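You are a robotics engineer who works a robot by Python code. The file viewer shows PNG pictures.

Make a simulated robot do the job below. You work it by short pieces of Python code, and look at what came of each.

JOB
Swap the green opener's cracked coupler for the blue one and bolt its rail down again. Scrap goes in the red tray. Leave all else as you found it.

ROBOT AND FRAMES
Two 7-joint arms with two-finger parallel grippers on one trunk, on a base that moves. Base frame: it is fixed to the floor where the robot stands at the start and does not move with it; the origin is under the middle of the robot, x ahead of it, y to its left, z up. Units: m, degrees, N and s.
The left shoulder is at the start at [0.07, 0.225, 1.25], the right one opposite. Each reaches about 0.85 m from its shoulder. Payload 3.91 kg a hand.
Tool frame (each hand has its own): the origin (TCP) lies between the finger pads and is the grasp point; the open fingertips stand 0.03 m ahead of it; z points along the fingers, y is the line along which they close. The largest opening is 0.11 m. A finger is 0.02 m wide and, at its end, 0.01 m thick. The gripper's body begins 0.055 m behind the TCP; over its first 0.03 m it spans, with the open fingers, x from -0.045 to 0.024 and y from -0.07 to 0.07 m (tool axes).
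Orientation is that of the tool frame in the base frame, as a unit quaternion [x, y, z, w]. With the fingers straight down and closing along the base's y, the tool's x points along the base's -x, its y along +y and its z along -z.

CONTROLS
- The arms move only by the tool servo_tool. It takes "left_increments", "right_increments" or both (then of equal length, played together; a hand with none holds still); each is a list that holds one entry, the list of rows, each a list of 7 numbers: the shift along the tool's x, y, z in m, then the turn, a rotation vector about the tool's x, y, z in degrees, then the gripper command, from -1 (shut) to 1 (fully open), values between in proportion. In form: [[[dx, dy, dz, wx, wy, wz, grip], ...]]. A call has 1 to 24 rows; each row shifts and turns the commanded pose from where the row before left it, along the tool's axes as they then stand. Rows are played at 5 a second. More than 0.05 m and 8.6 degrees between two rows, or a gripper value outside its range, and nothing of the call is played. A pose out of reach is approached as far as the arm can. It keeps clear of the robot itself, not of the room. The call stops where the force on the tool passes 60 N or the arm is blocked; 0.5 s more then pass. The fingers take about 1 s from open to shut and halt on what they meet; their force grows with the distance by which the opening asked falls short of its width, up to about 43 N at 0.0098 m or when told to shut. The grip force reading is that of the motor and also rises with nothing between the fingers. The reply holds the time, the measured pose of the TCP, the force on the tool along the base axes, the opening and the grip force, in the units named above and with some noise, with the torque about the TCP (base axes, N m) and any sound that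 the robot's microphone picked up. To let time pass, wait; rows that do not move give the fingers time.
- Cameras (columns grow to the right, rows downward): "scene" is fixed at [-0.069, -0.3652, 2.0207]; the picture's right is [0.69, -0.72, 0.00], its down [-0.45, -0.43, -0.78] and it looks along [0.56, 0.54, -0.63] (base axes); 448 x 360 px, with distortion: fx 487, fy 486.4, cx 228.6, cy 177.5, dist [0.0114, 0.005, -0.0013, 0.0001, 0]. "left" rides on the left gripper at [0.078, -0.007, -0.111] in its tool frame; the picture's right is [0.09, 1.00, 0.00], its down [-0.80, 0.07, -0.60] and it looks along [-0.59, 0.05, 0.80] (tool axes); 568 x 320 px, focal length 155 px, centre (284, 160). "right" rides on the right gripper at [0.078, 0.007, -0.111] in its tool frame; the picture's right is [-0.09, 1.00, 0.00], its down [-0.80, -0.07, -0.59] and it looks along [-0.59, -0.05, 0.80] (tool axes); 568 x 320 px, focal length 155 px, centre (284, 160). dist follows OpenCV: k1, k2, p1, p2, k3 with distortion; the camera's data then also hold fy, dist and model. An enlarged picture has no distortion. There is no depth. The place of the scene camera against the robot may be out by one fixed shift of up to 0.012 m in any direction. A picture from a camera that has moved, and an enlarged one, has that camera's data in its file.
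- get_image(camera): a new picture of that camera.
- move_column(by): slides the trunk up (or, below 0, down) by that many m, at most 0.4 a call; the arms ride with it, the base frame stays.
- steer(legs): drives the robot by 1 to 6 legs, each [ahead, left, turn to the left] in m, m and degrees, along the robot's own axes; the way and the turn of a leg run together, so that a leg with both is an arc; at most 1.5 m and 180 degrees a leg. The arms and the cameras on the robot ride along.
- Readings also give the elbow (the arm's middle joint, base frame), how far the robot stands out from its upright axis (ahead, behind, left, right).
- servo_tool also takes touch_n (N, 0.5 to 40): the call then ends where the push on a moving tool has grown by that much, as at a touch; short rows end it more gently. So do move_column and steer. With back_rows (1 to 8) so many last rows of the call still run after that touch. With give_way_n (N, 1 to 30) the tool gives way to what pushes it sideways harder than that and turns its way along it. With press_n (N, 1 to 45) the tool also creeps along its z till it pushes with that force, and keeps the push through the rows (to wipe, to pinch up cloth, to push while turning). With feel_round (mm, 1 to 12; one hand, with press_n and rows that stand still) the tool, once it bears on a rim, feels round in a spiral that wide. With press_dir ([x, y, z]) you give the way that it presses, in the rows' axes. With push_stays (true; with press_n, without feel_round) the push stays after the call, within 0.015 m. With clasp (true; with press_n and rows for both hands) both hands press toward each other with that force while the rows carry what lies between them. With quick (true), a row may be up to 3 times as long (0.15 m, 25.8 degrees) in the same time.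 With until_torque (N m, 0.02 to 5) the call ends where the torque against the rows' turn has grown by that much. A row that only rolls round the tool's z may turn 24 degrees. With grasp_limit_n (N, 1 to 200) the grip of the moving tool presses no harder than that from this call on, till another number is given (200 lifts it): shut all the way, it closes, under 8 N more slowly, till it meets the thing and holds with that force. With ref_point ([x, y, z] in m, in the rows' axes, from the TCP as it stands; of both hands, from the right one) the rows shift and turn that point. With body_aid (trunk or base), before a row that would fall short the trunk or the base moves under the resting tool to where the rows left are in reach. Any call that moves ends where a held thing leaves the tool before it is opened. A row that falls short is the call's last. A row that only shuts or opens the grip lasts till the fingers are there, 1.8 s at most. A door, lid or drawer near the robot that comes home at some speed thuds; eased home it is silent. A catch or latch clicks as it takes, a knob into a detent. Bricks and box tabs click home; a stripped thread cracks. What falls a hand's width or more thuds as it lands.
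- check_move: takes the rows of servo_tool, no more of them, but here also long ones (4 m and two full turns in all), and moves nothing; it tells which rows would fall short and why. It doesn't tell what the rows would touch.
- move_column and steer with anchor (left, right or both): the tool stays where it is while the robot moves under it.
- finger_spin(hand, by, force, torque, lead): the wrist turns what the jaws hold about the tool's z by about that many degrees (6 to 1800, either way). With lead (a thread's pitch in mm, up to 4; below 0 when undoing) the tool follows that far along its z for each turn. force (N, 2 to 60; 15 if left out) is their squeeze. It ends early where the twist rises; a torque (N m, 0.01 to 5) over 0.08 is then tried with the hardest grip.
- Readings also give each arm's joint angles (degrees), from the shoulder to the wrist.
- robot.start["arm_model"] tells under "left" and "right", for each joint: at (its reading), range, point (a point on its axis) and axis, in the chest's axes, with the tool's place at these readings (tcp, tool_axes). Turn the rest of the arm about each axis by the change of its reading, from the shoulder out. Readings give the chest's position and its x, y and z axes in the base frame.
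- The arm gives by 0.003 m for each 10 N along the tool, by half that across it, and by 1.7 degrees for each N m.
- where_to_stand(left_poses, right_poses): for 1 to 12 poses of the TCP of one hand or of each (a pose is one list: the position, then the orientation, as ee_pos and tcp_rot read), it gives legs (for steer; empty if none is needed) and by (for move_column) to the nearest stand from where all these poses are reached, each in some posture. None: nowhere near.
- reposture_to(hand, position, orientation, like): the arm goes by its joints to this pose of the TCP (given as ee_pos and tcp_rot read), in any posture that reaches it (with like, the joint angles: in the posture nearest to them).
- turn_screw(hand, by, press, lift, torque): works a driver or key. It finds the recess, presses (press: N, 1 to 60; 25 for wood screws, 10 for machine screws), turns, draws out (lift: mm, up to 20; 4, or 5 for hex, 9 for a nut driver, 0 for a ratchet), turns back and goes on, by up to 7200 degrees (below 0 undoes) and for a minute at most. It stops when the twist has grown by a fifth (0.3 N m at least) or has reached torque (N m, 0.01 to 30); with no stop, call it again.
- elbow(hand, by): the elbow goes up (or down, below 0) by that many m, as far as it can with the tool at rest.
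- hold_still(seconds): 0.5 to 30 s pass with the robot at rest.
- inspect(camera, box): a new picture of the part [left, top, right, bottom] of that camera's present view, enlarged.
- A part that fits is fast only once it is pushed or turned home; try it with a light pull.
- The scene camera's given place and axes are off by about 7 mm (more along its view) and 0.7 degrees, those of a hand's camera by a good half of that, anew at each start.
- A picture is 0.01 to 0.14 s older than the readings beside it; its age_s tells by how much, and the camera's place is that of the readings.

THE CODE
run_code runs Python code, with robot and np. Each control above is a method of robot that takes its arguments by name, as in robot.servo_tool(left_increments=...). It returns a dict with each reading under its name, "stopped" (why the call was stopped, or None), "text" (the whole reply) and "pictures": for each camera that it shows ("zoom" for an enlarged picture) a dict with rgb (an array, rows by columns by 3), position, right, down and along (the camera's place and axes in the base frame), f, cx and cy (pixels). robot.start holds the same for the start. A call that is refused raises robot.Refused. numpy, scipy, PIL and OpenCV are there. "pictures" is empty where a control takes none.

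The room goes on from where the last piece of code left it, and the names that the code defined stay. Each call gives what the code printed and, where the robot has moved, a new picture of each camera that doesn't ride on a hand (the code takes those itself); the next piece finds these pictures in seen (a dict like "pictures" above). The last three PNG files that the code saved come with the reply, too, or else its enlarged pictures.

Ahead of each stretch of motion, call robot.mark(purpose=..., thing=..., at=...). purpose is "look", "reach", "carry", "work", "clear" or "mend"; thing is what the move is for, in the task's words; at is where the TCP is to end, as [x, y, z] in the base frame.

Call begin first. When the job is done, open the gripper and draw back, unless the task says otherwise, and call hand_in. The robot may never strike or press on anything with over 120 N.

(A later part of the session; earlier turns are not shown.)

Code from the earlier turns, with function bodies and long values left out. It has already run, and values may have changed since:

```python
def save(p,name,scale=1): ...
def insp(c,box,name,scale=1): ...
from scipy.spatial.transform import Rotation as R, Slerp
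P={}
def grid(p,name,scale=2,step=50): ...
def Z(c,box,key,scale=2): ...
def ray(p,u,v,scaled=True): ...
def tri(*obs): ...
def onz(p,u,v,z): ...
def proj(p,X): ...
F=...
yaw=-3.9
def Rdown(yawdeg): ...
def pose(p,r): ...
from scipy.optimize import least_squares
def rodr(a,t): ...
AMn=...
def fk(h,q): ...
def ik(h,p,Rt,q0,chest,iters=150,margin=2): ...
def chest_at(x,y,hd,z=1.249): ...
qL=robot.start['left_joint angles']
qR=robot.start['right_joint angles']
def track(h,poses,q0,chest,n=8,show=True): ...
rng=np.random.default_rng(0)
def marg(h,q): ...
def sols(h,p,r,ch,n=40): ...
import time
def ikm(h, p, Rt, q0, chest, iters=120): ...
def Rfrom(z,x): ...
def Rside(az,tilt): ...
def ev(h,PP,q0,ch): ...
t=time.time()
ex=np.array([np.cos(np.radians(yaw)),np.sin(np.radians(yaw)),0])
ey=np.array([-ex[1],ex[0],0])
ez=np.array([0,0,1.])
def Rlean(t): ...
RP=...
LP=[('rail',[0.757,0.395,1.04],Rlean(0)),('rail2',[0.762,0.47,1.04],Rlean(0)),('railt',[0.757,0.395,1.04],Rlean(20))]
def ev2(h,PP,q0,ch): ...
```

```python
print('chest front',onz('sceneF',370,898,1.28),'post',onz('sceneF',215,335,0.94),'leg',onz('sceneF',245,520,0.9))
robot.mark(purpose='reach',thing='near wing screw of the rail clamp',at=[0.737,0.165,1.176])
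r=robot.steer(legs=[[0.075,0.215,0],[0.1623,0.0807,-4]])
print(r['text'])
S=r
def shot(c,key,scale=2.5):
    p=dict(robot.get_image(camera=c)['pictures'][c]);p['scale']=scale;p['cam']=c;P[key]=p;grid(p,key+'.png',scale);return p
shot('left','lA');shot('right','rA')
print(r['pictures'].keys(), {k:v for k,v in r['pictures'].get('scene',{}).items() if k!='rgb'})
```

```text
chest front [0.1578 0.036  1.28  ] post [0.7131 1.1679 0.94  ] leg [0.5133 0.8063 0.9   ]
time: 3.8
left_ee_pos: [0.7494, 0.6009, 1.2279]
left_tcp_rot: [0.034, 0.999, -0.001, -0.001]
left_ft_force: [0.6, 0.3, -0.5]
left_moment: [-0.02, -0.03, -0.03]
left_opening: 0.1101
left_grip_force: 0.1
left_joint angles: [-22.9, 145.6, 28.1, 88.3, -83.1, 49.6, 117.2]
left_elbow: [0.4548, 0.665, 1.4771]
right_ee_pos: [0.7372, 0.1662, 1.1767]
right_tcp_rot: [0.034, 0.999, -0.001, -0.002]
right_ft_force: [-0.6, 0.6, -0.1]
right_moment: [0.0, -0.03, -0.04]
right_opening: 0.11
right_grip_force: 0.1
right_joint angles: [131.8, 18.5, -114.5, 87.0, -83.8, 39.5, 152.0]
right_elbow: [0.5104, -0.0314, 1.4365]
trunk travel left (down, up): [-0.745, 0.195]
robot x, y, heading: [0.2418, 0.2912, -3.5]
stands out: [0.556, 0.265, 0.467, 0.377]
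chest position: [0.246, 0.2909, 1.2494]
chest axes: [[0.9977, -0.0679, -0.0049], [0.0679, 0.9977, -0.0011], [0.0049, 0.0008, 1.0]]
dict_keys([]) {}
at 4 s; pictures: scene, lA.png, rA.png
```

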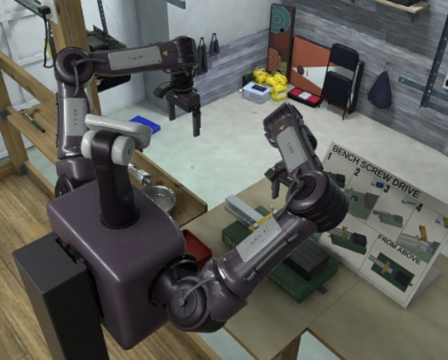

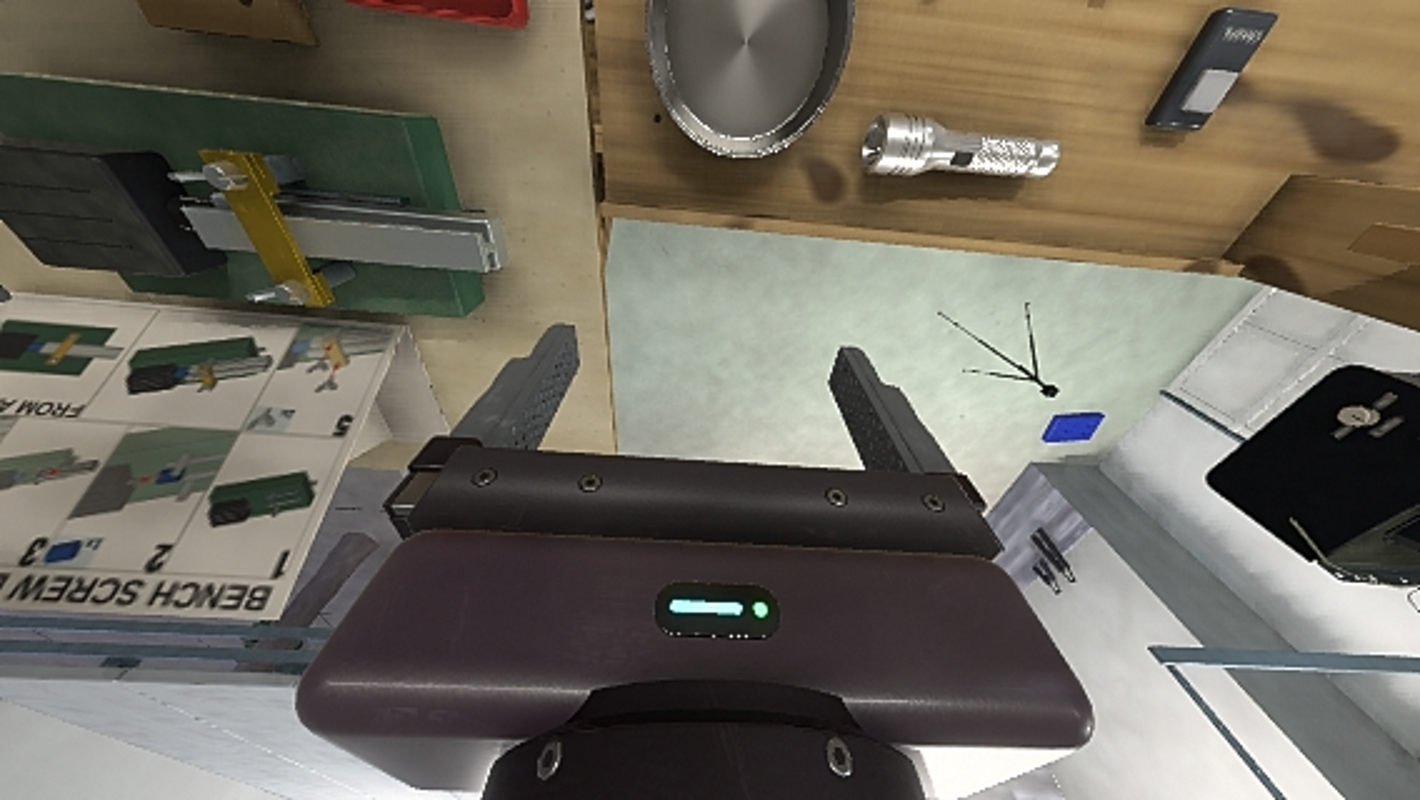

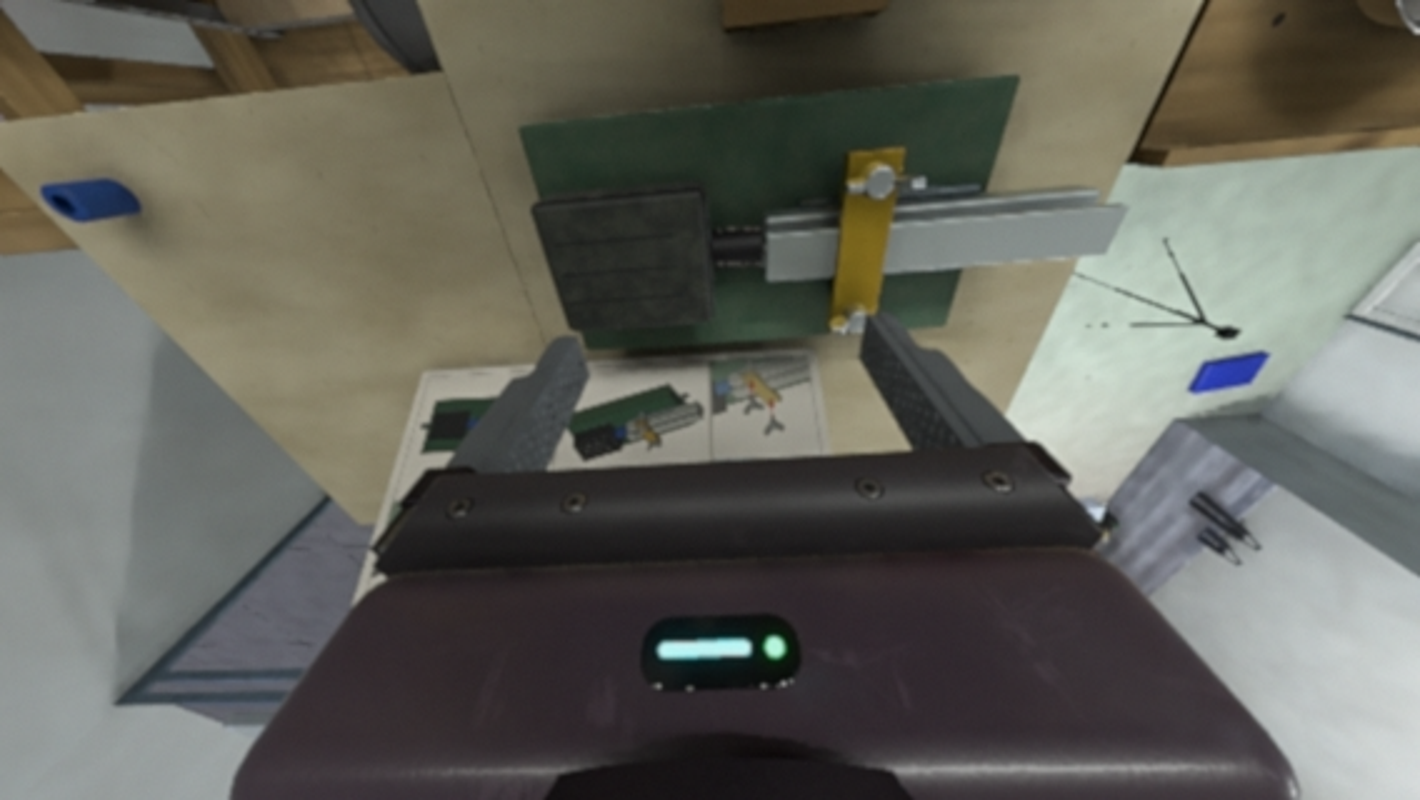

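```python
Z('right',[272,52,392,138],'rA1',2.5);Z('left',[50,52,170,128],'lA1',2.5);Z('left',[45,125,160,180],'lA2',2.5)
```

```text
at 4 s; pictures: rA1.png, lA1.png, lA2.png
```

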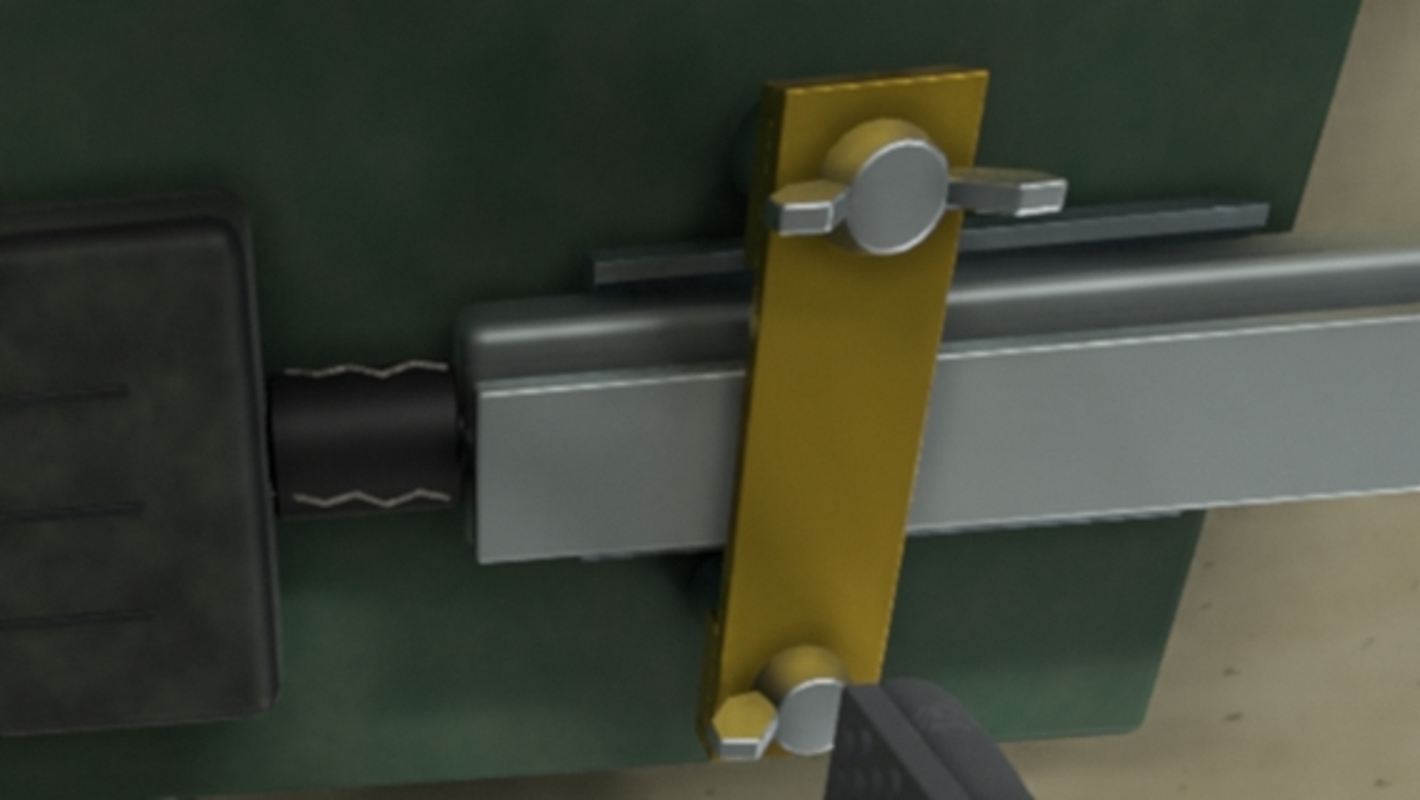

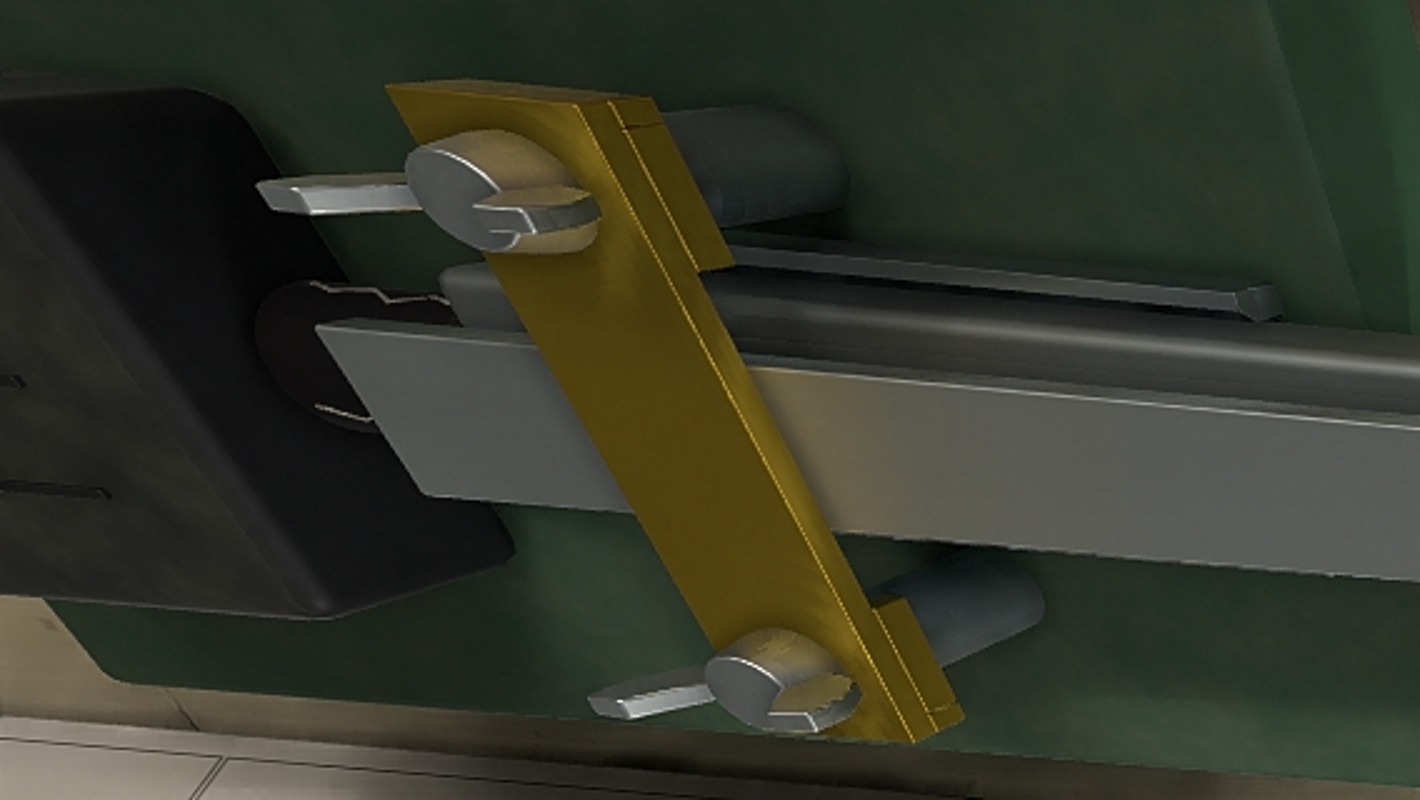

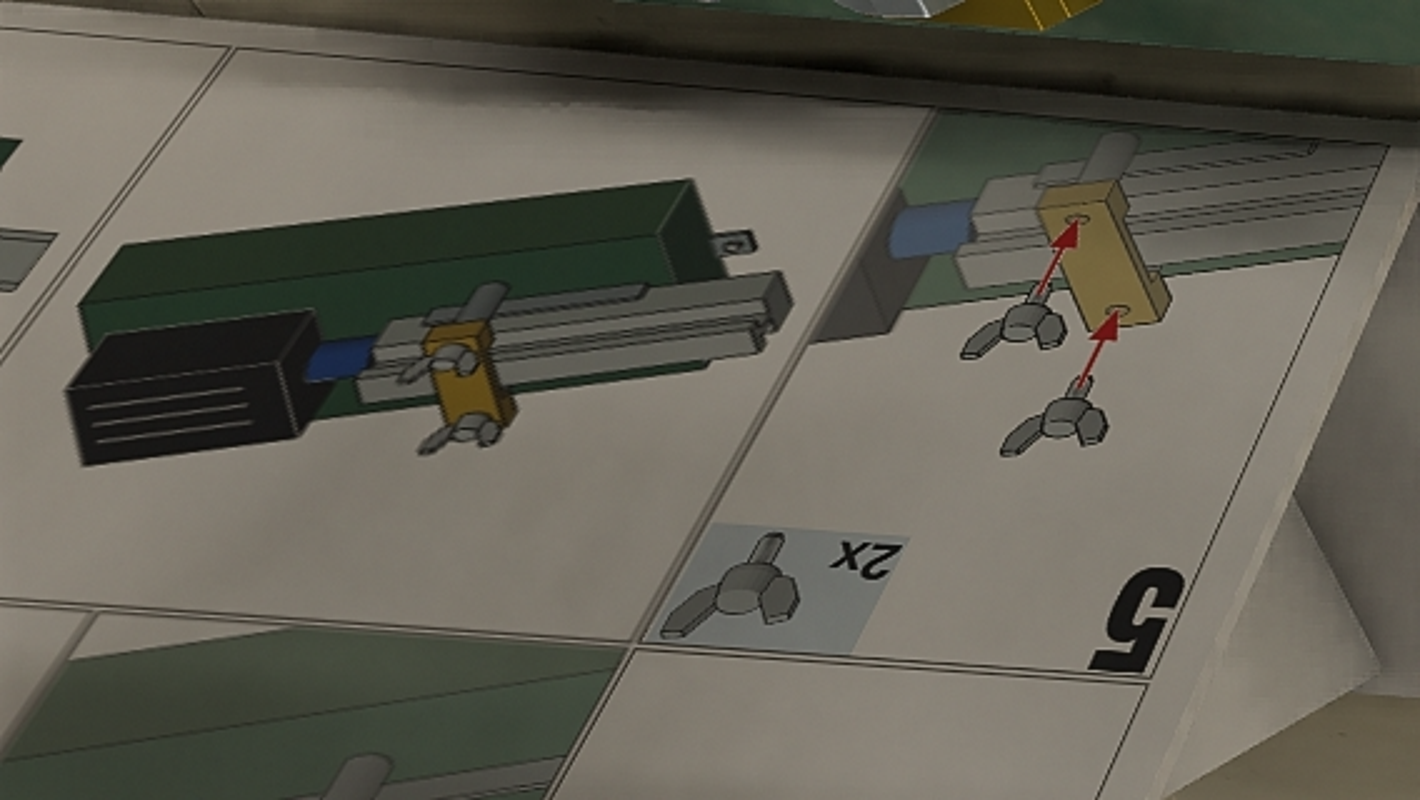

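```python
Z('right',[185,125,265,170],'rf1',2.5);Z('right',[325,118,405,163],'rf2',2.5)
def toolpose(h,r): return np.array(r[h+'_ee_pos']),R.from_quat(r[h+'_tcp_rot'])
p,rr=toolpose('right',S)
for k in ['rf1','rf2','rA','rA1','r0']:
    q=P[k];print(k,q['position'],q['right'],q['down'],q['along'],q['f'],q['cx'],q['cy'])
print(rr.inv().apply(P['rf1']['position']-p),[rr.inv().apply(P['rf1'][a]) for a in ['right','down','along']])
for sy,k in [(-1,'rf1'),(1,'rf2')]:
    print(k,[np.round(proj(k,p+rr.apply([sx*0.01,sy*0.055,0.03]))) for sx in (1,-1)])
print(robot.inspect(camera='right',box=[0,0,100,60]).keys())
```

```text
rf1 [0.6587 0.1789 1.2869] [ 0.1564  0.9877 -0.0023] [ 0.7953 -0.1245  0.5934] [ 0.5858 -0.0946 -0.805 ] 1099.8 702.9 248.8
rf2 [0.6587 0.1789 1.2869] [ 0.1564  0.9877 -0.0023] [ 0.7953 -0.1245  0.5934] [ 0.5858 -0.0946 -0.805 ] 1099.8 -291.1 298.4
rA [0.6587 0.1789 1.2869] [ 0.1564  0.9877 -0.0023] [ 0.7953 -0.1245  0.5934] [ 0.5858 -0.0946 -0.805 ] 154.9 284.0 160.0
rA1 [0.6587 0.1789 1.2869] [ 0.1564  0.9877 -0.0023] [ 0.7953 -0.1245  0.5934] [ 0.5858 -0.0946 -0.805 ] 576.4 105.4 401.9
r0 [ 0.4256 -0.0844  1.2871] [ 0.0881  0.9961 -0.002 ] [ 0.8015 -0.0697  0.5939] [ 0.5914 -0.0539 -0.8046] 495.7 -231.2 176.0
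[ 0.07961447  0.0070984  -0.10990327] [array([-8.88892252e-02,  9.96050307e-01, -1.76805563e-04]), array([-0.79958565, -0.0714106 , -0.59639686]), array([-0.59403663, -0.052836  ,  0.80278555])]
rf1 [array([782., 213.]), array([879., 502.])]
rf2 [array([252., 178.]), array([211., 490.])]
dict_keys(['stopped', 'text', '5.33 times; it has an f, cx and cy of its own', 'pictures'])
at 4 s; pictures: rf1.png, rf2.png
```

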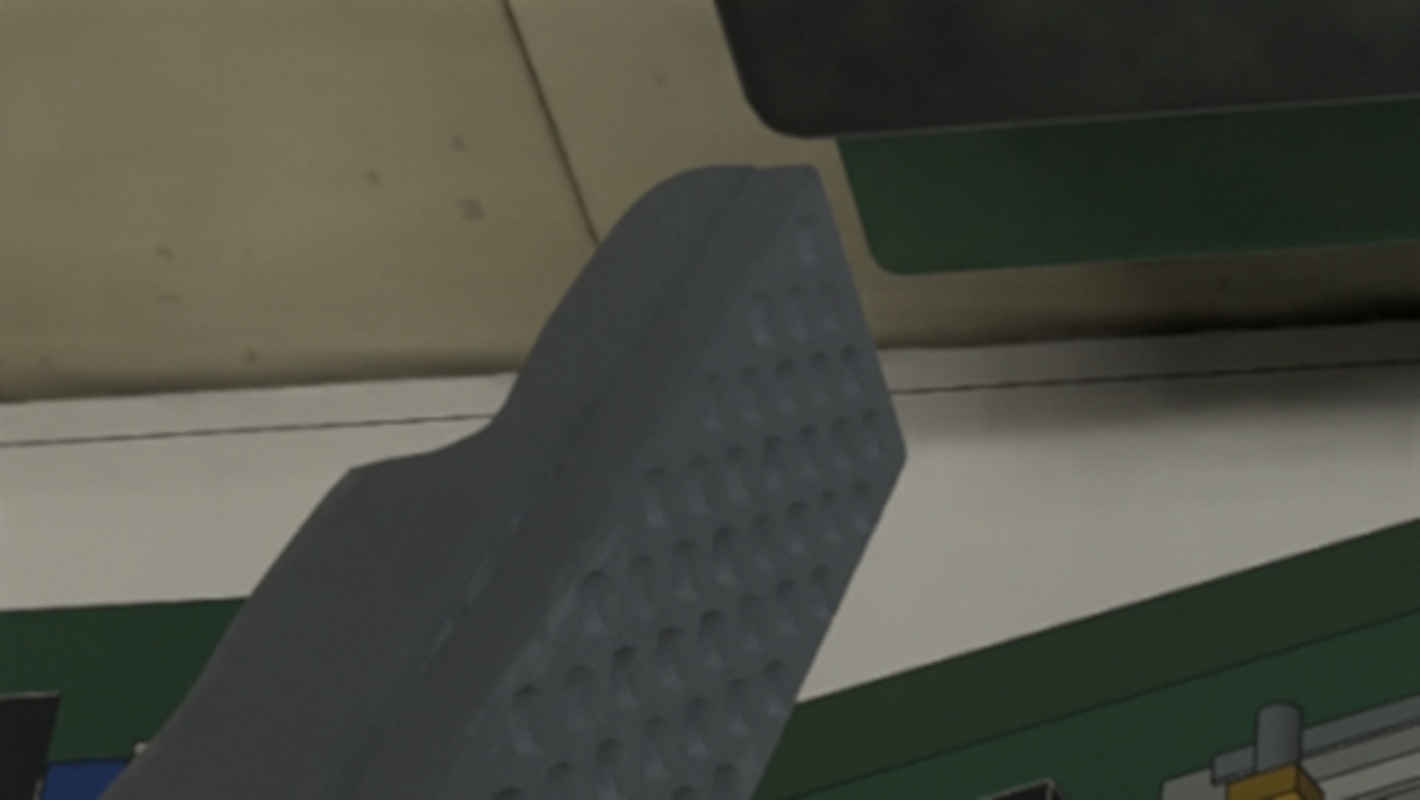

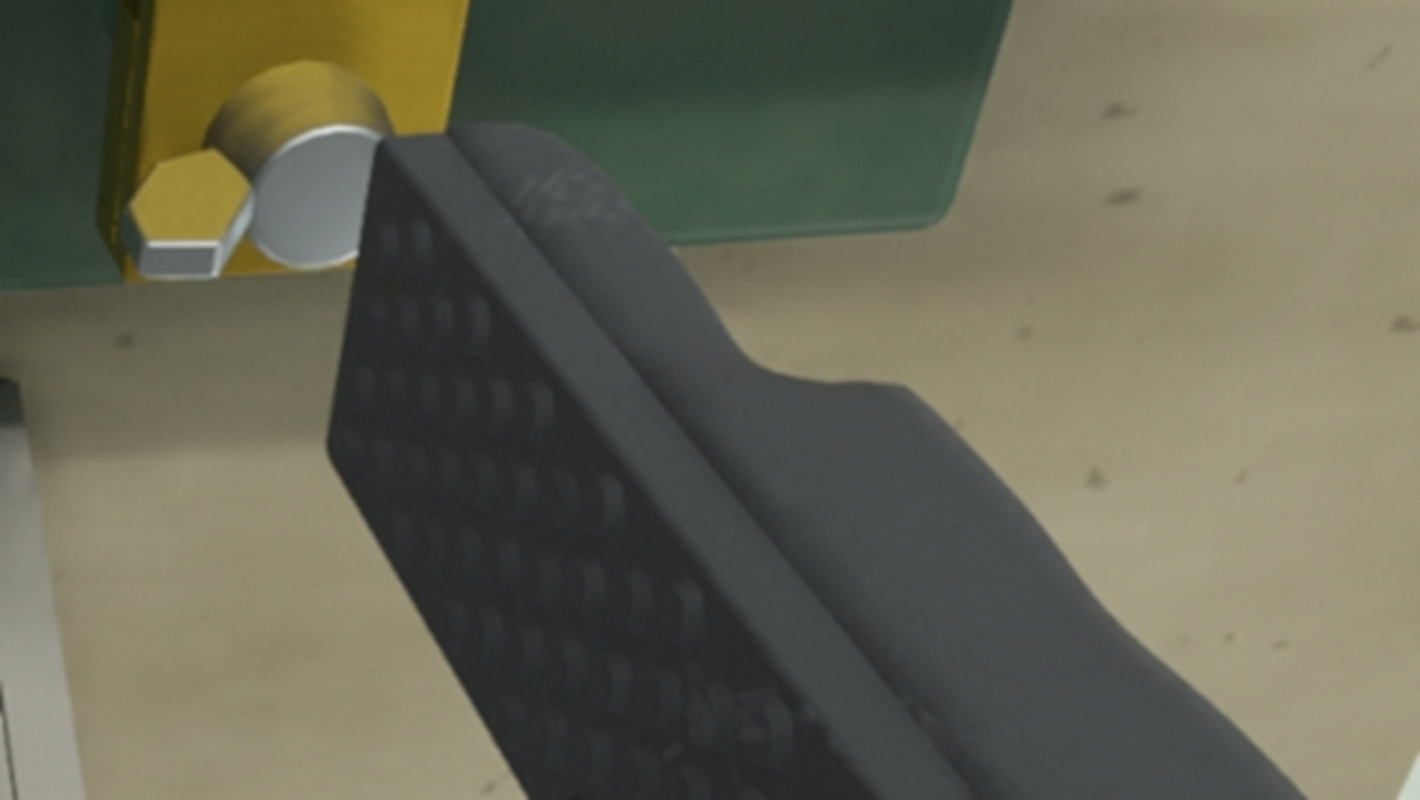

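```python
print(robot.get_image(camera='right')['text'])
for k in ['leftF','rightF','sceneF']: P[k]['cam']=k[:-1]
def camR(p): return R.from_matrix(np.c_[p['right'],p['down'],p['along']])
# nominal mounts
MT={}
for h,k in [('left','l0'),('right','r0')]:
    p,rr=toolpose(h,robot.start);print(h,rr.inv().apply(P[k]['position']-p),(rr.inv()*camR(P[k])).as_matrix().T.round(4))
for h,s in [('left',-1),('right',1)]:
    a=np.arctan2(s*0.0069,0.078);t=np.arcsin(0.5955)
    MT[h]=(np.array([0.0782,s*0.0069,-0.1113]),R.from_euler('z',a)*R.from_matrix(np.c_[[0,1,0],[-np.cos(t),0,-np.sin(t)],[-np.sin(t),0,np.cos(t)]]))
def toolof(k):
    p=P[k];mt,mr=MT[p['cam']];rt=camR(p)*mr.inv();return p['position']-rt.apply(mt),rt
OBS={k:list(v) for k,v in F.items() if k not in ('rail_low_nearL',)}
def add(k,d):
    for n,uv in d.items(): OBS.setdefault(n,[]).append((k,)+tuple(uv))
add('rA1',{'screw1':(896,197),'clamp_top_nearL':(989,71),'clamp_top_nearR':(783,88),'rail_top_nearR':(479,391),'rail_top_farR':(479,563),'w1L':(1041,198),'w1R':(805,219),'w2R':(739,748),'screw2':(815,716)})
add('lA1',{'screw1':(462,198),'screw2':(749,693),'clamp_top_nearL':(577,103),'clamp_top_nearR':(385,85),'clamp_top_farL':(915,743),'rail_top_nearR':(315,326),'rail_top_farR':(423,495),'w1L':(504,220),'w1R':(283,198),'w2R':(610,708),'w2L':(793,722)})
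add('s1',{'screw2':(968,266),'w1L':(257,494),'w1R':(493,674),'w2L':(856,105),'w2R':(1095,273),'clamp_top_farR':(1163,367),'rail_top_farR':(1208,846)})
add('r1',{'w1L':(982,540),'w1R':(632,543)})
FT=[('rf1',818,166,1,-0.055),('rf1',908,457,-1,-0.055),('rf2',379,138,1,0.055),('rf2',326,448,-1,0.055)]
CAL={c:np.zeros(6) for c in ['scene','left','right']};PT={};DP={}
def pid(k): return (P[k]['cam'],)+tuple(np.round(P[k]['position'],4))+tuple(np.round(P[k]['along'],4))
def campose(k,cal=None,dp=None):
    p=P[k];c=(cal or CAL)[p['cam']];Rc=camR(p);d=(DP if dp is None else dp).get(pid(k),np.zeros(6))
    return p['position']+Rc.apply(c[:3])+d[:3],(R.from_rotvec(d[3:])*Rc*R.from_rotvec(c[3:])).as_matrix()
def pj(k,X,cp=None):
    p=P[k];o,Rc=cp or campose(k);q=(np.asarray(X)-o)@Rc;s=p['scale']
    return np.stack([(p['cx']+p['f']*q[...,0]/q[...,2])*s,(p['cy']+p.get('fy',p['f'])*q[...,1]/q[...,2])*s],-1)
def camtool(h,cal=None):
    c=(cal or CAL)[h];mt,mr=MT[h];return mt+mr.apply(c[:3]),(mr*R.from_rotvec(c[3:])).as_matrix()
def ray(k,u,v,cp=None):
    p=P[k];o,Rc=cp or campose(k);s=p['scale'];d=Rc@[(u/s-p['cx'])/p['f'],(v/s-p['cy'])/p.get('fy',p['f']),1];return o,d/np.linalg.norm(d)
def BA(show=True):
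    global tipz
    names=[n for n in OBS if len({pid(o[0]) for o in OBS[n]})>1]
    keys=sorted({o[0] for n in names for o in OBS[n]});ids=sorted({pid(k) for k in keys if P[k]['cam']!='scene'})
    x0=np.r_[np.concatenate([CAL[c] for c in CAL]),0.03,0.01,np.zeros(6*len(ids)),np.concatenate([tri(*OBS[n])[0] for n in names])]
    def un(x):
        cal={c:x[6*i:6*i+6] for i,c in enumerate(CAL)};dp={d:x[20+6*i:26+6*i] for i,d in enumerate(ids)};pts=dict(zip(names,x[20+6*len(ids):].reshape(-1,3)));return cal,dp,pts
    byk={k:[(n,o[1],o[2]) for n in names for o in OBS[n] if o[0]==k] for k in keys}
    def res(x,rep=False):
        cal,dp,pts=un(x);r=[]
        for k in keys:
            e=pj(k,np.array([pts[b[0]] for b in byk[k]]),campose(k,cal,dp))-np.array([b[1:] for b in byk[k]]);r.append(e.ravel()/1.5)
            if rep:
                for b,ee in zip(byk[k],e):
                    if np.abs(ee).max()>3.5:print('  outlier',k,b[0],ee.round(1))
        for k,u,v,sx,y in FT:
            e=pj(k,[sx*x[19],y,x[18]],camtool(P[k]['cam'],cal))-[u,v];r.append(e/4)
            if rep:print('  tip',k,e.round(1),end='')
        for c in cal:
            s=2.5 if c=='scene' else 1
            r.append(cal[c]/(s*np.array([.004,.004,.006,.007,.007,.007])))
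        r.append([(x[18]-0.03)/0.001,(x[19]-0.01)/0.001])
        for d in dp.values(): r.append(d/np.array([.0004]*3+[.001]*3))
        return np.concatenate(r)
    o=least_squares(res,x0,x_scale=1e-3,loss='soft_l1',max_nfev=25)
    cal,dp,pts=un(o.x);CAL.update(cal);DP.update(dp);PT.update(pts);res(o.x,True);tipz=o.x[18]
    print('\ncost',o.cost,len(o.fun),'tip',o.x[18:20].round(4))
    for c in cal:print(c,(cal[c][:3]*1000).round(1),np.degrees(cal[c][3:]).round(2))
    if show:
        for d in dp:print('  dp',d[:4],(dp[d][:3]*1000).round(1),np.degrees(dp[d][3:]).round(2))
        for n in pts:print(n,pts[n].round(4))
np.set_printoptions(suppress=True,linewidth=160,legacy='1.25')
BA()
```

```text
taken
left [ 0.078      -0.00692379 -0.11188638] [[ 0.0875  0.9962 -0.0019]
 [-0.8008  0.0692 -0.595 ]
 [-0.5925  0.0536  0.8038]]
right [ 0.07862286  0.00597714 -0.11135515] [[-8.810e-02  9.961e-01 -2.000e-04]
 [-8.003e-01 -7.090e-02 -5.953e-01]
 [-5.930e-01 -5.230e-02  8.035e-01]]
  outlier r0 screw1 [-3.7 -0.4]
  tip rf1 [-1.  -0.4]  tip rf1 [ 0.8 -1.6]  tip rf2 [-0.2  0.4]  tip rf2 [0.2 1.4]
cost 22.028175335035957 190 tip [0.03   0.0095]
scene [  3.6   2.2 -11.5] [-0.25  0.04 -0.3 ]
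left [ 0.2 -1.4 -6. ] [0.19 0.02 0.21]
right [-4.4 -0.3  7.1] [-0.05  0.13 -0.39]
  dp ('left', 0.409, 0.3371, 1.3401) [-0.1 -0.   0. ] [-0.01  0.01 -0.  ]
  dp ('left', 0.6715, 0.5991, 1.3388) [ 0.  0. -0.] [ 0.01 -0.   -0.  ]
  dp ('right', 0.4256, -0.0844, 1.2871) [-0.1  0.2 -0. ] [0.01 0.01 0.03]
  dp ('right', 0.6587, 0.1789, 1.2869) [ 0.1 -0.2  0. ] [-0.02 -0.01 -0.01]
holeL [0.6033 0.266  0.9507]
holeR [0.5995 0.2102 0.9505]
blk_top_nearL [0.5835 0.2894 0.9491]
blk_top_nearR [0.5767 0.1902 0.949 ]
blk_top_farL [0.626  0.286  0.9508]
blk_bot_nearR [0.5767 0.1904 0.9253]
blk_bot_nearL [0.5832 0.2891 0.9262]
base_top_nearL [0.6715 0.3615 0.9728]
base_bot_nearL [0.6711 0.3617 0.9273]
screw1 [0.7061 0.2609 1.0376]
clamp_top_nearL [0.6934 0.2767 1.0257]
clamp_top_nearR [0.6914 0.2468 1.0256]
rail_top_nearL [0.7439 0.4173 1.0206]
rail_top_farL [0.7725 0.415  1.0213]
rail_top_nearR [0.729  0.1997 1.0194]
rail_top_farR [0.7583 0.1975 1.0194]
w1L [0.7075 0.2772 1.0481]
w1R [0.7051 0.2445 1.0481]
w2R [0.7886 0.2389 1.0479]
screw2 [0.7896 0.2551 1.0376]
w2L [0.791  0.2715 1.048 ]
at 4 s; pictures: none, as the robot has not moved
```

```python
yaw=-4.0
ex=np.array([np.cos(np.radians(yaw)),np.sin(np.radians(yaw)),0]);ey=np.array([-ex[1],ex[0],0])
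def cur(h):
    p=dict(robot.get_image(camera=h)['pictures'][h]);p['scale']=1;p['cam']=h;P['_c']=p;return toolof('_c')
def g(w): return float(np.clip(w/0.055-1,-1,1))
GR={'left':1.0,'right':1.0}
def rows_from(p0,r0,poses):
    rows=[]
    for p,r,gr in poses:
        rows.append([float(x) for x in np.r_[r0.inv().apply(p-p0),np.degrees((r0.inv()*r).as_rotvec()),gr]]);p0,r0=p,r
    return rows
def path(p0,r0,g0,wps,v=0.035,w=8.0,smooth=0.0,nmin=1):
    # wps: (pos, rot, grip); constant pace with eased ends, corners rounded
    ps=[np.array(p0,float)]+[np.array(a[0],float) for a in wps];rs=[r0]+[a[1] for a in wps];gs=[g0]+[a[2] for a in wps]
    T=[0]
    for i in range(len(wps)):
        T.append(T[-1]+max(np.linalg.norm(ps[i+1]-ps[i])/v,np.degrees((rs[i].inv()*rs[i+1]).magnitude())/w,wps[i][3] if len(wps[i])>3 else 0.05))
    T=np.array(T);n=max(nmin,int(np.ceil(T[-1]+(1 if T[-1]>2 else 0))))
    st=np.ones(n)
    if n>3: st[0]=0.6;st[-1]=0.4
    ts=np.cumsum(st)/st.sum()*T[-1];ts[-1]=T[-1];sl=Slerp(T,R.concatenate(rs));ps=np.array(ps)
    out=[]
    for t in ts:
        hw=min(smooth,t,T[-1]-t);tt=np.linspace(t-hw,t+hw,9)
        out.append((np.array([np.interp(tt,T,ps[:,j]).mean() for j in range(3)]),sl(t),float(np.interp(t,T,gs))))
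    return out
CMD={h:cur(h) for h in ['left','right']}
def rep(r,h):
    print('t %.1f'%r['time'],h,'pos',r[h+'_ee_pos'],'F',r[h+'_ft_force'],'M',r[h+'_moment'],'open',r[h+'_opening'],'gf',r[h+'_grip_force'],'q',r[h+'_joint angles'],'stopped',r['stopped'])
    for k in r:
        if k not in robot.start: print('   ',k,':',r[k])
def play(h,poses,quiet=False,**kw):
    global S
    rows=rows_from(*CMD[h],poses);nc=int(np.ceil(len(rows)/24));per=int(np.ceil(len(rows)/nc))
    for i in range(0,len(rows),per):
        S=robot.servo_tool(**{h+'_increments':[rows[i:i+per]]},**kw)
        last=poses[min(i+per,len(rows))-1];CMD[h]=(last[0],last[1]);GR[h]=last[2]
        if S['stopped']:
            CMD[h]=cur(h);break
    if not quiet or S['stopped']:rep(S,h)
    return S
def go(h,wps,v=0.035,w=8.0,smooth=0.0,nmin=1,check=False,quiet=False,**kw):
    poses=path(*CMD[h],GR[h],wps,v,w,smooth,nmin)
    if check:
        if len(poses)>24: poses=poses[::-1][::int(np.ceil(len(poses)/24))][::-1]
        print(len(poses),robot.check_move(**{h+'_increments':[rows_from(*CMD[h],poses)]})['text']);return
    return play(h,poses,quiet,**kw)
def err(h):
    p,r=cur(h);print('   at',p.round(4),'minus cmd (mm)',((p-CMD[h][0])*1000).round(1),'rot',np.degrees((r*CMD[h][1].inv()).as_rotvec()).round(2));return p,r
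print(CMD['right'][0],CMD['right'][1].as_matrix().round(4))
S1=PT['screw1'].copy();S2=PT['screw2'].copy()
go('right',[([S1[0],S1[1],1.12],Rdown(yaw),g(0.06)),([S1[0],S1[1],1.088],Rdown(yaw),g(0.056))],smooth=1,check=True)
```

```text
[0.73590727 0.16643486 1.17539127] [[-0.9976  0.0687 -0.003 ]
 [ 0.0687  0.9976 -0.0019]
 [ 0.0029 -0.0021 -1.    ]]
6 every row is in reach
at 4 s; pictures: scene
```

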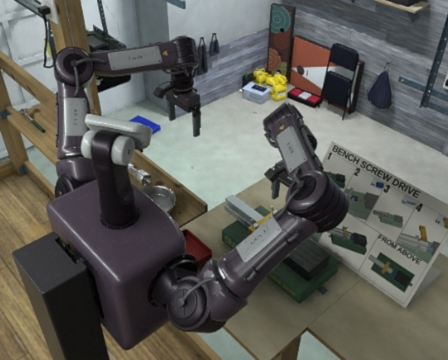

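```python
robot.mark(purpose='reach',thing='near wing screw',at=[float(S1[0]),float(S1[1]),1.060])
go('right',[([S1[0],S1[1],1.12],Rdown(yaw),g(0.062)),([S1[0],S1[1],1.088],Rdown(yaw),g(0.056))],smooth=1,v=0.03)
err('right')
Z('right',[214,85,354,175],'rB1',2.5);Z('right',[225,0,325,56],'rB2',2.5);Z('left',[20,45,160,128],'lB1',2.5)
for n in PT: 
    print(n,[pj(k,PT[n]).round() for k in ['rB1','rB2']])
```

```text
t 6.2 right pos [0.7058, 0.2583, 1.0895] F [-0.5, 0.4, -0.1] M [0.02, -0.03, 0.02] open 0.0555 gf 0.1 q [124.7, 9.1, -113.3, 93.8, -70.6, 32.6, 173.4] stopped None
    right joints allow a turn about the tool's z of : [0.0, -360.0]
   at [0.7056 0.2592 1.0879] minus cmd (mm) [-0.5 -1.6 -0.1] rot [-0.22 -0.04 -0.09]
holeL [array([ 679., -624.]), array([789., 210.])]
holeR [array([ 257., -574.]), array([115., 290.])]
blk_top_nearL [array([ 845., -884.]), array([1053., -205.])]
blk_top_nearR [array([  43., -782.]), array([-228.,  -42.])]
blk_top_farL [array([ 850., -432.]), array([1062.,  517.])]
blk_bot_nearR [array([ 112., -740.]), array([-118.,   24.])]
blk_bot_nearL [array([ 830., -834.]), array([1029., -125.])]
base_top_nearL [array([1434., -131.]), array([1995.,  997.])]
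base_bot_nearL [array([1322., -170.]), array([1815.,  935.])]
screw1 [array([760., 400.]), array([ 917., 1846.])]
clamp_top_nearL [array([871., 247.]), array([1095., 1601.])]
clamp_top_nearR [array([631., 266.]), array([ 711., 1632.])]
rail_top_nearL [array([1915.,  438.]), array([2762., 1907.])]
rail_top_farL [array([1832.,  612.]), array([2631., 2185.])]
rail_top_nearR [array([367., 543.]), array([ 290., 2075.])]
rail_top_farR [array([408., 700.]), array([ 355., 2324.])]
w1L [array([903., 432.]), array([1146., 1897.])]
w1R [array([623., 451.]), array([ 699., 1927.])]
w2R [array([690., 935.]), array([ 806., 2701.])]
screw2 [array([793., 881.]), array([ 970., 2614.])]
w2L [array([904., 925.]), array([1147., 2685.])]
at 6 s; pictures: scene, rB1.png, rB2.png, lB1.png
```

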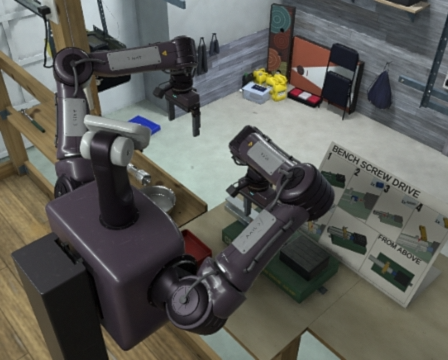

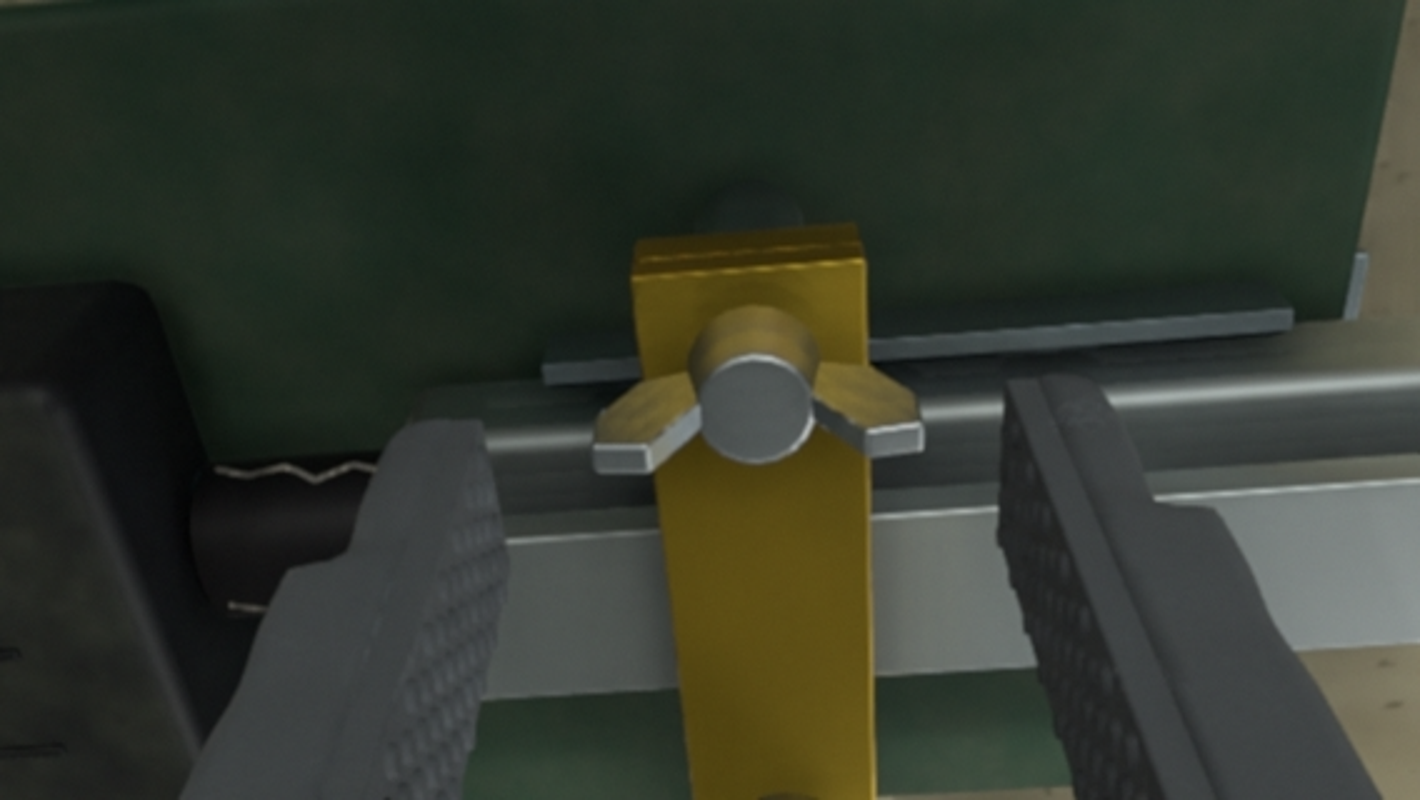

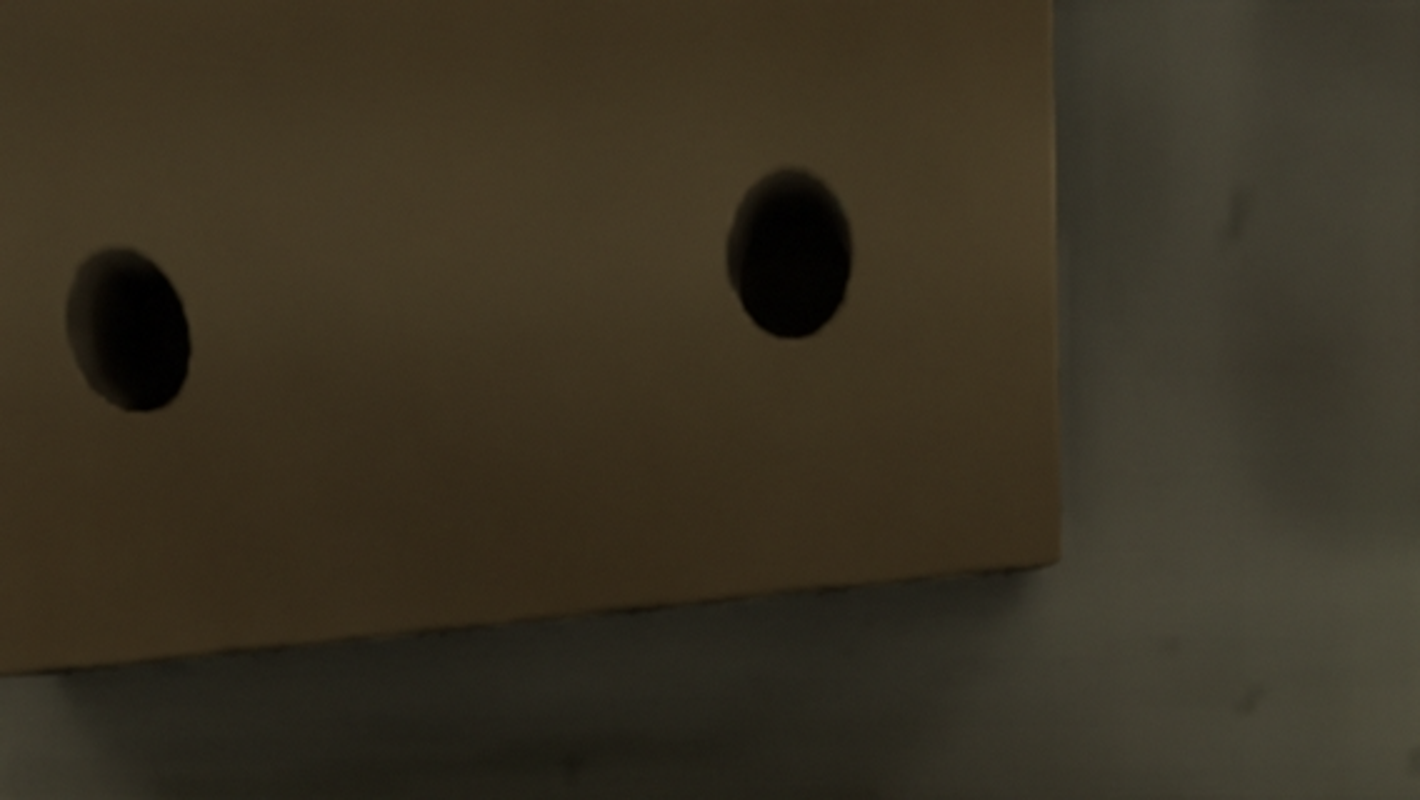

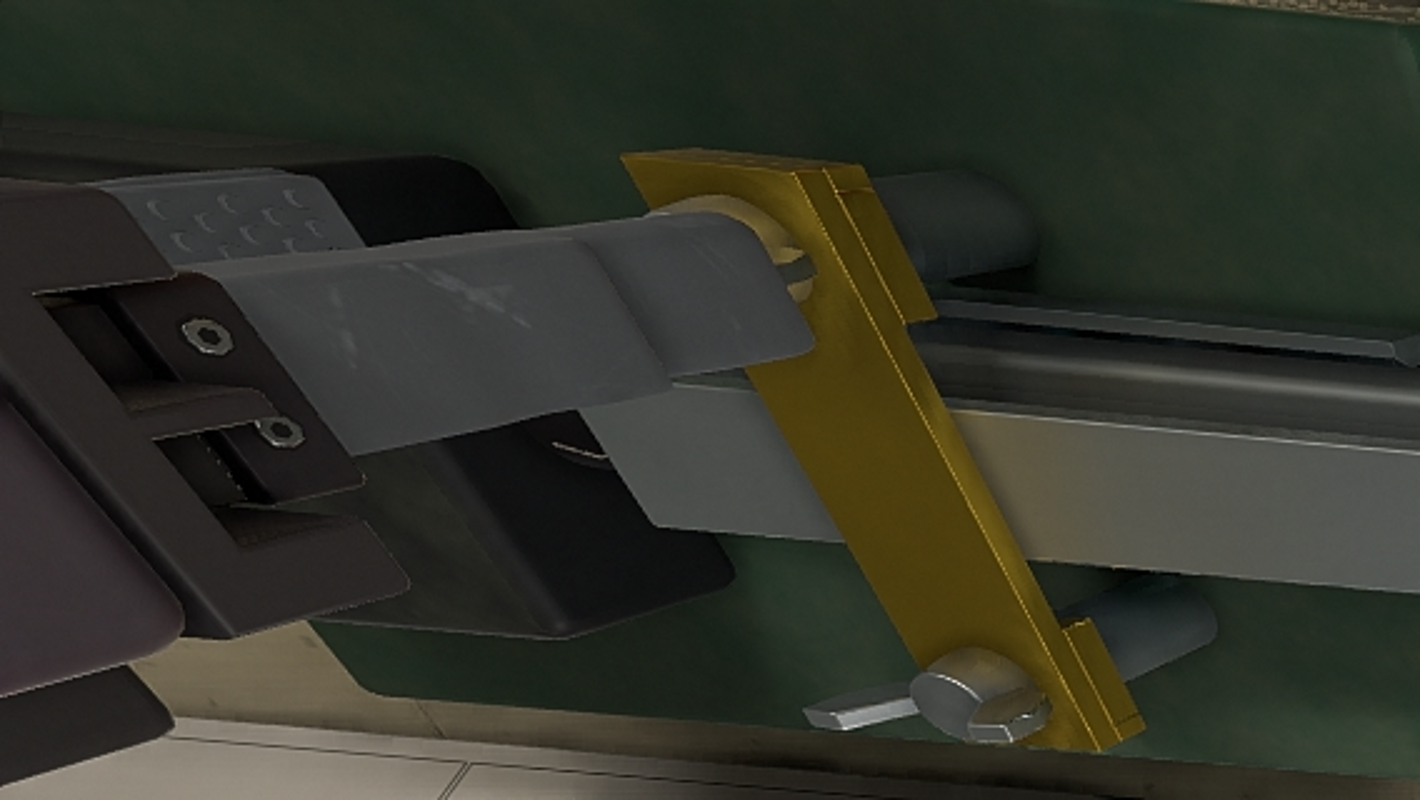

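```python
add('rB1',{'screw1':(756,409),'clamp_top_nearL':(865,259),'clamp_top_nearR':(632,277),'w1L':(895,440),'w1R':(621,459)})
add('rB2',{'holeL':(790,253),'holeR':(128,330),'blk_top_farL':(1059,562)})
FT+=[('rB1',482,420,1,-0.0278),('rB1',510,570,-1,-0.0278),('rB1',1005,381,1,0.0278),('rB1',997,536,-1,0.0278)]
BA()
```

```text
tip rf1 [-2.5 -0.8]  tip rf1 [ 0.7 -1.8]  tip rf2 [0.2 0.5]  tip rf2 [0.7 3.2]  tip rB1 [ 2.  -0.1]  tip rB1 [ 3.8 -2.2]  tip rB1 [-2.5  0.8]  tip rB1 [-1.6 -0.6]
cost 30.30996670890803 220 tip [0.0299 0.0095]
scene [ -2.2   2.2 -10.7] [-0.29  0.33 -0.46]
left [ 0.2 -1.9 -3.9] [ 0.07 -0.05  0.2 ]
right [-3.2 -0.8  7. ] [-0.26 -0.24 -0.47]
  dp ('left', 0.409, 0.3371, 1.3401) [-0.1 -0.1 -0.1] [-0.01  0.02 -0.01]
  dp ('left', 0.6715, 0.5991, 1.3388) [0.1 0.  0.1] [ 0.01 -0.02  0.01]
  dp ('right', 0.4256, -0.0844, 1.2871) [-0.   0.2 -0. ] [ 0.02 -0.    0.03]
  dp ('right', 0.628, 0.2721, 1.1991) [-0.5  0.1  0.3] [0.   0.03 0.01]
  dp ('right', 0.6587, 0.1789, 1.2869) [ 0.9 -0.4 -0.3] [-0.04 -0.03 -0.02]
holeL [0.6053 0.2654 0.9482]
holeR [0.6013 0.2096 0.9483]
blk_top_nearL [0.5855 0.2888 0.9465]
blk_top_nearR [0.5785 0.1896 0.9469]
blk_top_farL [0.6287 0.2855 0.9477]
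blk_bot_nearR [0.5786 0.1897 0.9231]
blk_bot_nearL [0.5854 0.2885 0.9235]
base_top_nearL [0.6739 0.3611 0.97  ]
base_bot_nearL [0.6738 0.3613 0.9242]
screw1 [0.7077 0.2603 1.0359]
clamp_top_nearL [0.6951 0.276  1.0239]
clamp_top_nearR [0.6931 0.2463 1.0239]
rail_top_nearL [0.7464 0.4171 1.0178]
rail_top_farL [0.775  0.4147 1.0186]
rail_top_nearR [0.7308 0.1989 1.0177]
rail_top_farR [0.7601 0.1967 1.0179]
w1L [0.7091 0.2766 1.0464]
w1R [0.7067 0.244  1.0465]
w2R [0.7904 0.2381 1.0464]
screw2 [0.7914 0.2543 1.0361]
w2L [0.7927 0.2708 1.0464]
at 6 s; pictures: none, as the robot has not moved
```

```python
CMD['right']=cur('right')
S1=np.array([0.7078,0.2602,1.059])
go('right',[(S1,Rdown(yaw),g(0.05))],v=0.012)
err('right')
def grip(h,w,n=1,**kw):
    return play(h,[(CMD[h][0],CMD[h][1],g(w))]*n,**kw)
grip('right',0.0,4)
err('right')
print(S['text'])
Z('right',[224,100,354,175],'rC1',2.5)
```

```text
t 7.7 right pos [0.7075, 0.2604, 1.0613] F [-0.6, -0.9, 0.7] M [-0.02, 0.01, 0.01] open 0.0495 gf 0.1 q [120.0, 9.5, -113.1, 93.6, -70.1, 28.4, 173.2] stopped None
    right joints allow a turn about the tool's z of : [0.0, -360.0]
   at [0.7069 0.2608 1.0598] minus cmd (mm) [-0.9  0.6  0.8] rot [0.3  0.25 0.02]
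t 8.9 right pos [0.7069, 0.26, 1.0592] F [1.1, 2.0, 1.2] M [-0.04, -0.03, -0.03] open 0.0386 gf 43.6 q [119.9, 9.3, -113.1, 93.4, -70.0, 28.2, 173.2] stopped None
    left_mean force : [0.14, -0.02, -0.25]
    right_mean force : [0.17, 1.0, 1.23]
    right joints allow a turn about the tool's z of : [0.0, -360.0]
   at [0.7079 0.2603 1.0592] minus cmd (mm) [0.1 0.1 0.2] rot [0.32 0.15 0.02]
time: 8.9
left_ee_pos: [0.7492, 0.6024, 1.2282]
left_tcp_rot: [0.034, 0.999, -0.001, -0.001]
left_ft_force: [0.6, -0.5, 0.2]
left_mean force: [0.14, -0.02, -0.25]
left_moment: [0.0, 0.04, 0.02]
left_opening: 0.1101
left_grip_force: 0.1
left_joint angles: [-23.1, 145.5, 28.2, 88.4, -82.9, 49.5, 117.4]
left_elbow: [0.4499, 0.6621, 1.4762]
right_ee_pos: [0.7069, 0.26, 1.0592]
right_tcp_rot: [0.035, 0.999, 0.002, 0.001]
right_ft_force: [1.1, 2.0, 1.2]
right_mean force: [0.17, 1.0, 1.23]
right_moment: [-0.04, -0.03, -0.03]
right_opening: 0.0386
right_grip_force: 43.6
right_joint angles: [119.9, 9.3, -113.1, 93.4, -70.0, 28.2, 173.2]
right_elbow: [0.555, 0.0142, 1.3931]
right joints allow a turn about the tool's z of: [0.0, -360.0]
trunk travel left (down, up): [-0.745, 0.195]
robot x, y, heading: [0.2417, 0.2912, -3.5]
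stands out: [0.537, 0.265, 0.468, 0.32]
chest position: [0.2457, 0.2917, 1.2506]
chest axes: [[0.9977, -0.0679, -0.004], [0.0679, 0.9977, -0.0016], [0.0041, 0.0013, 1.0]]
at 9 s; pictures: scene, rC1.png
```

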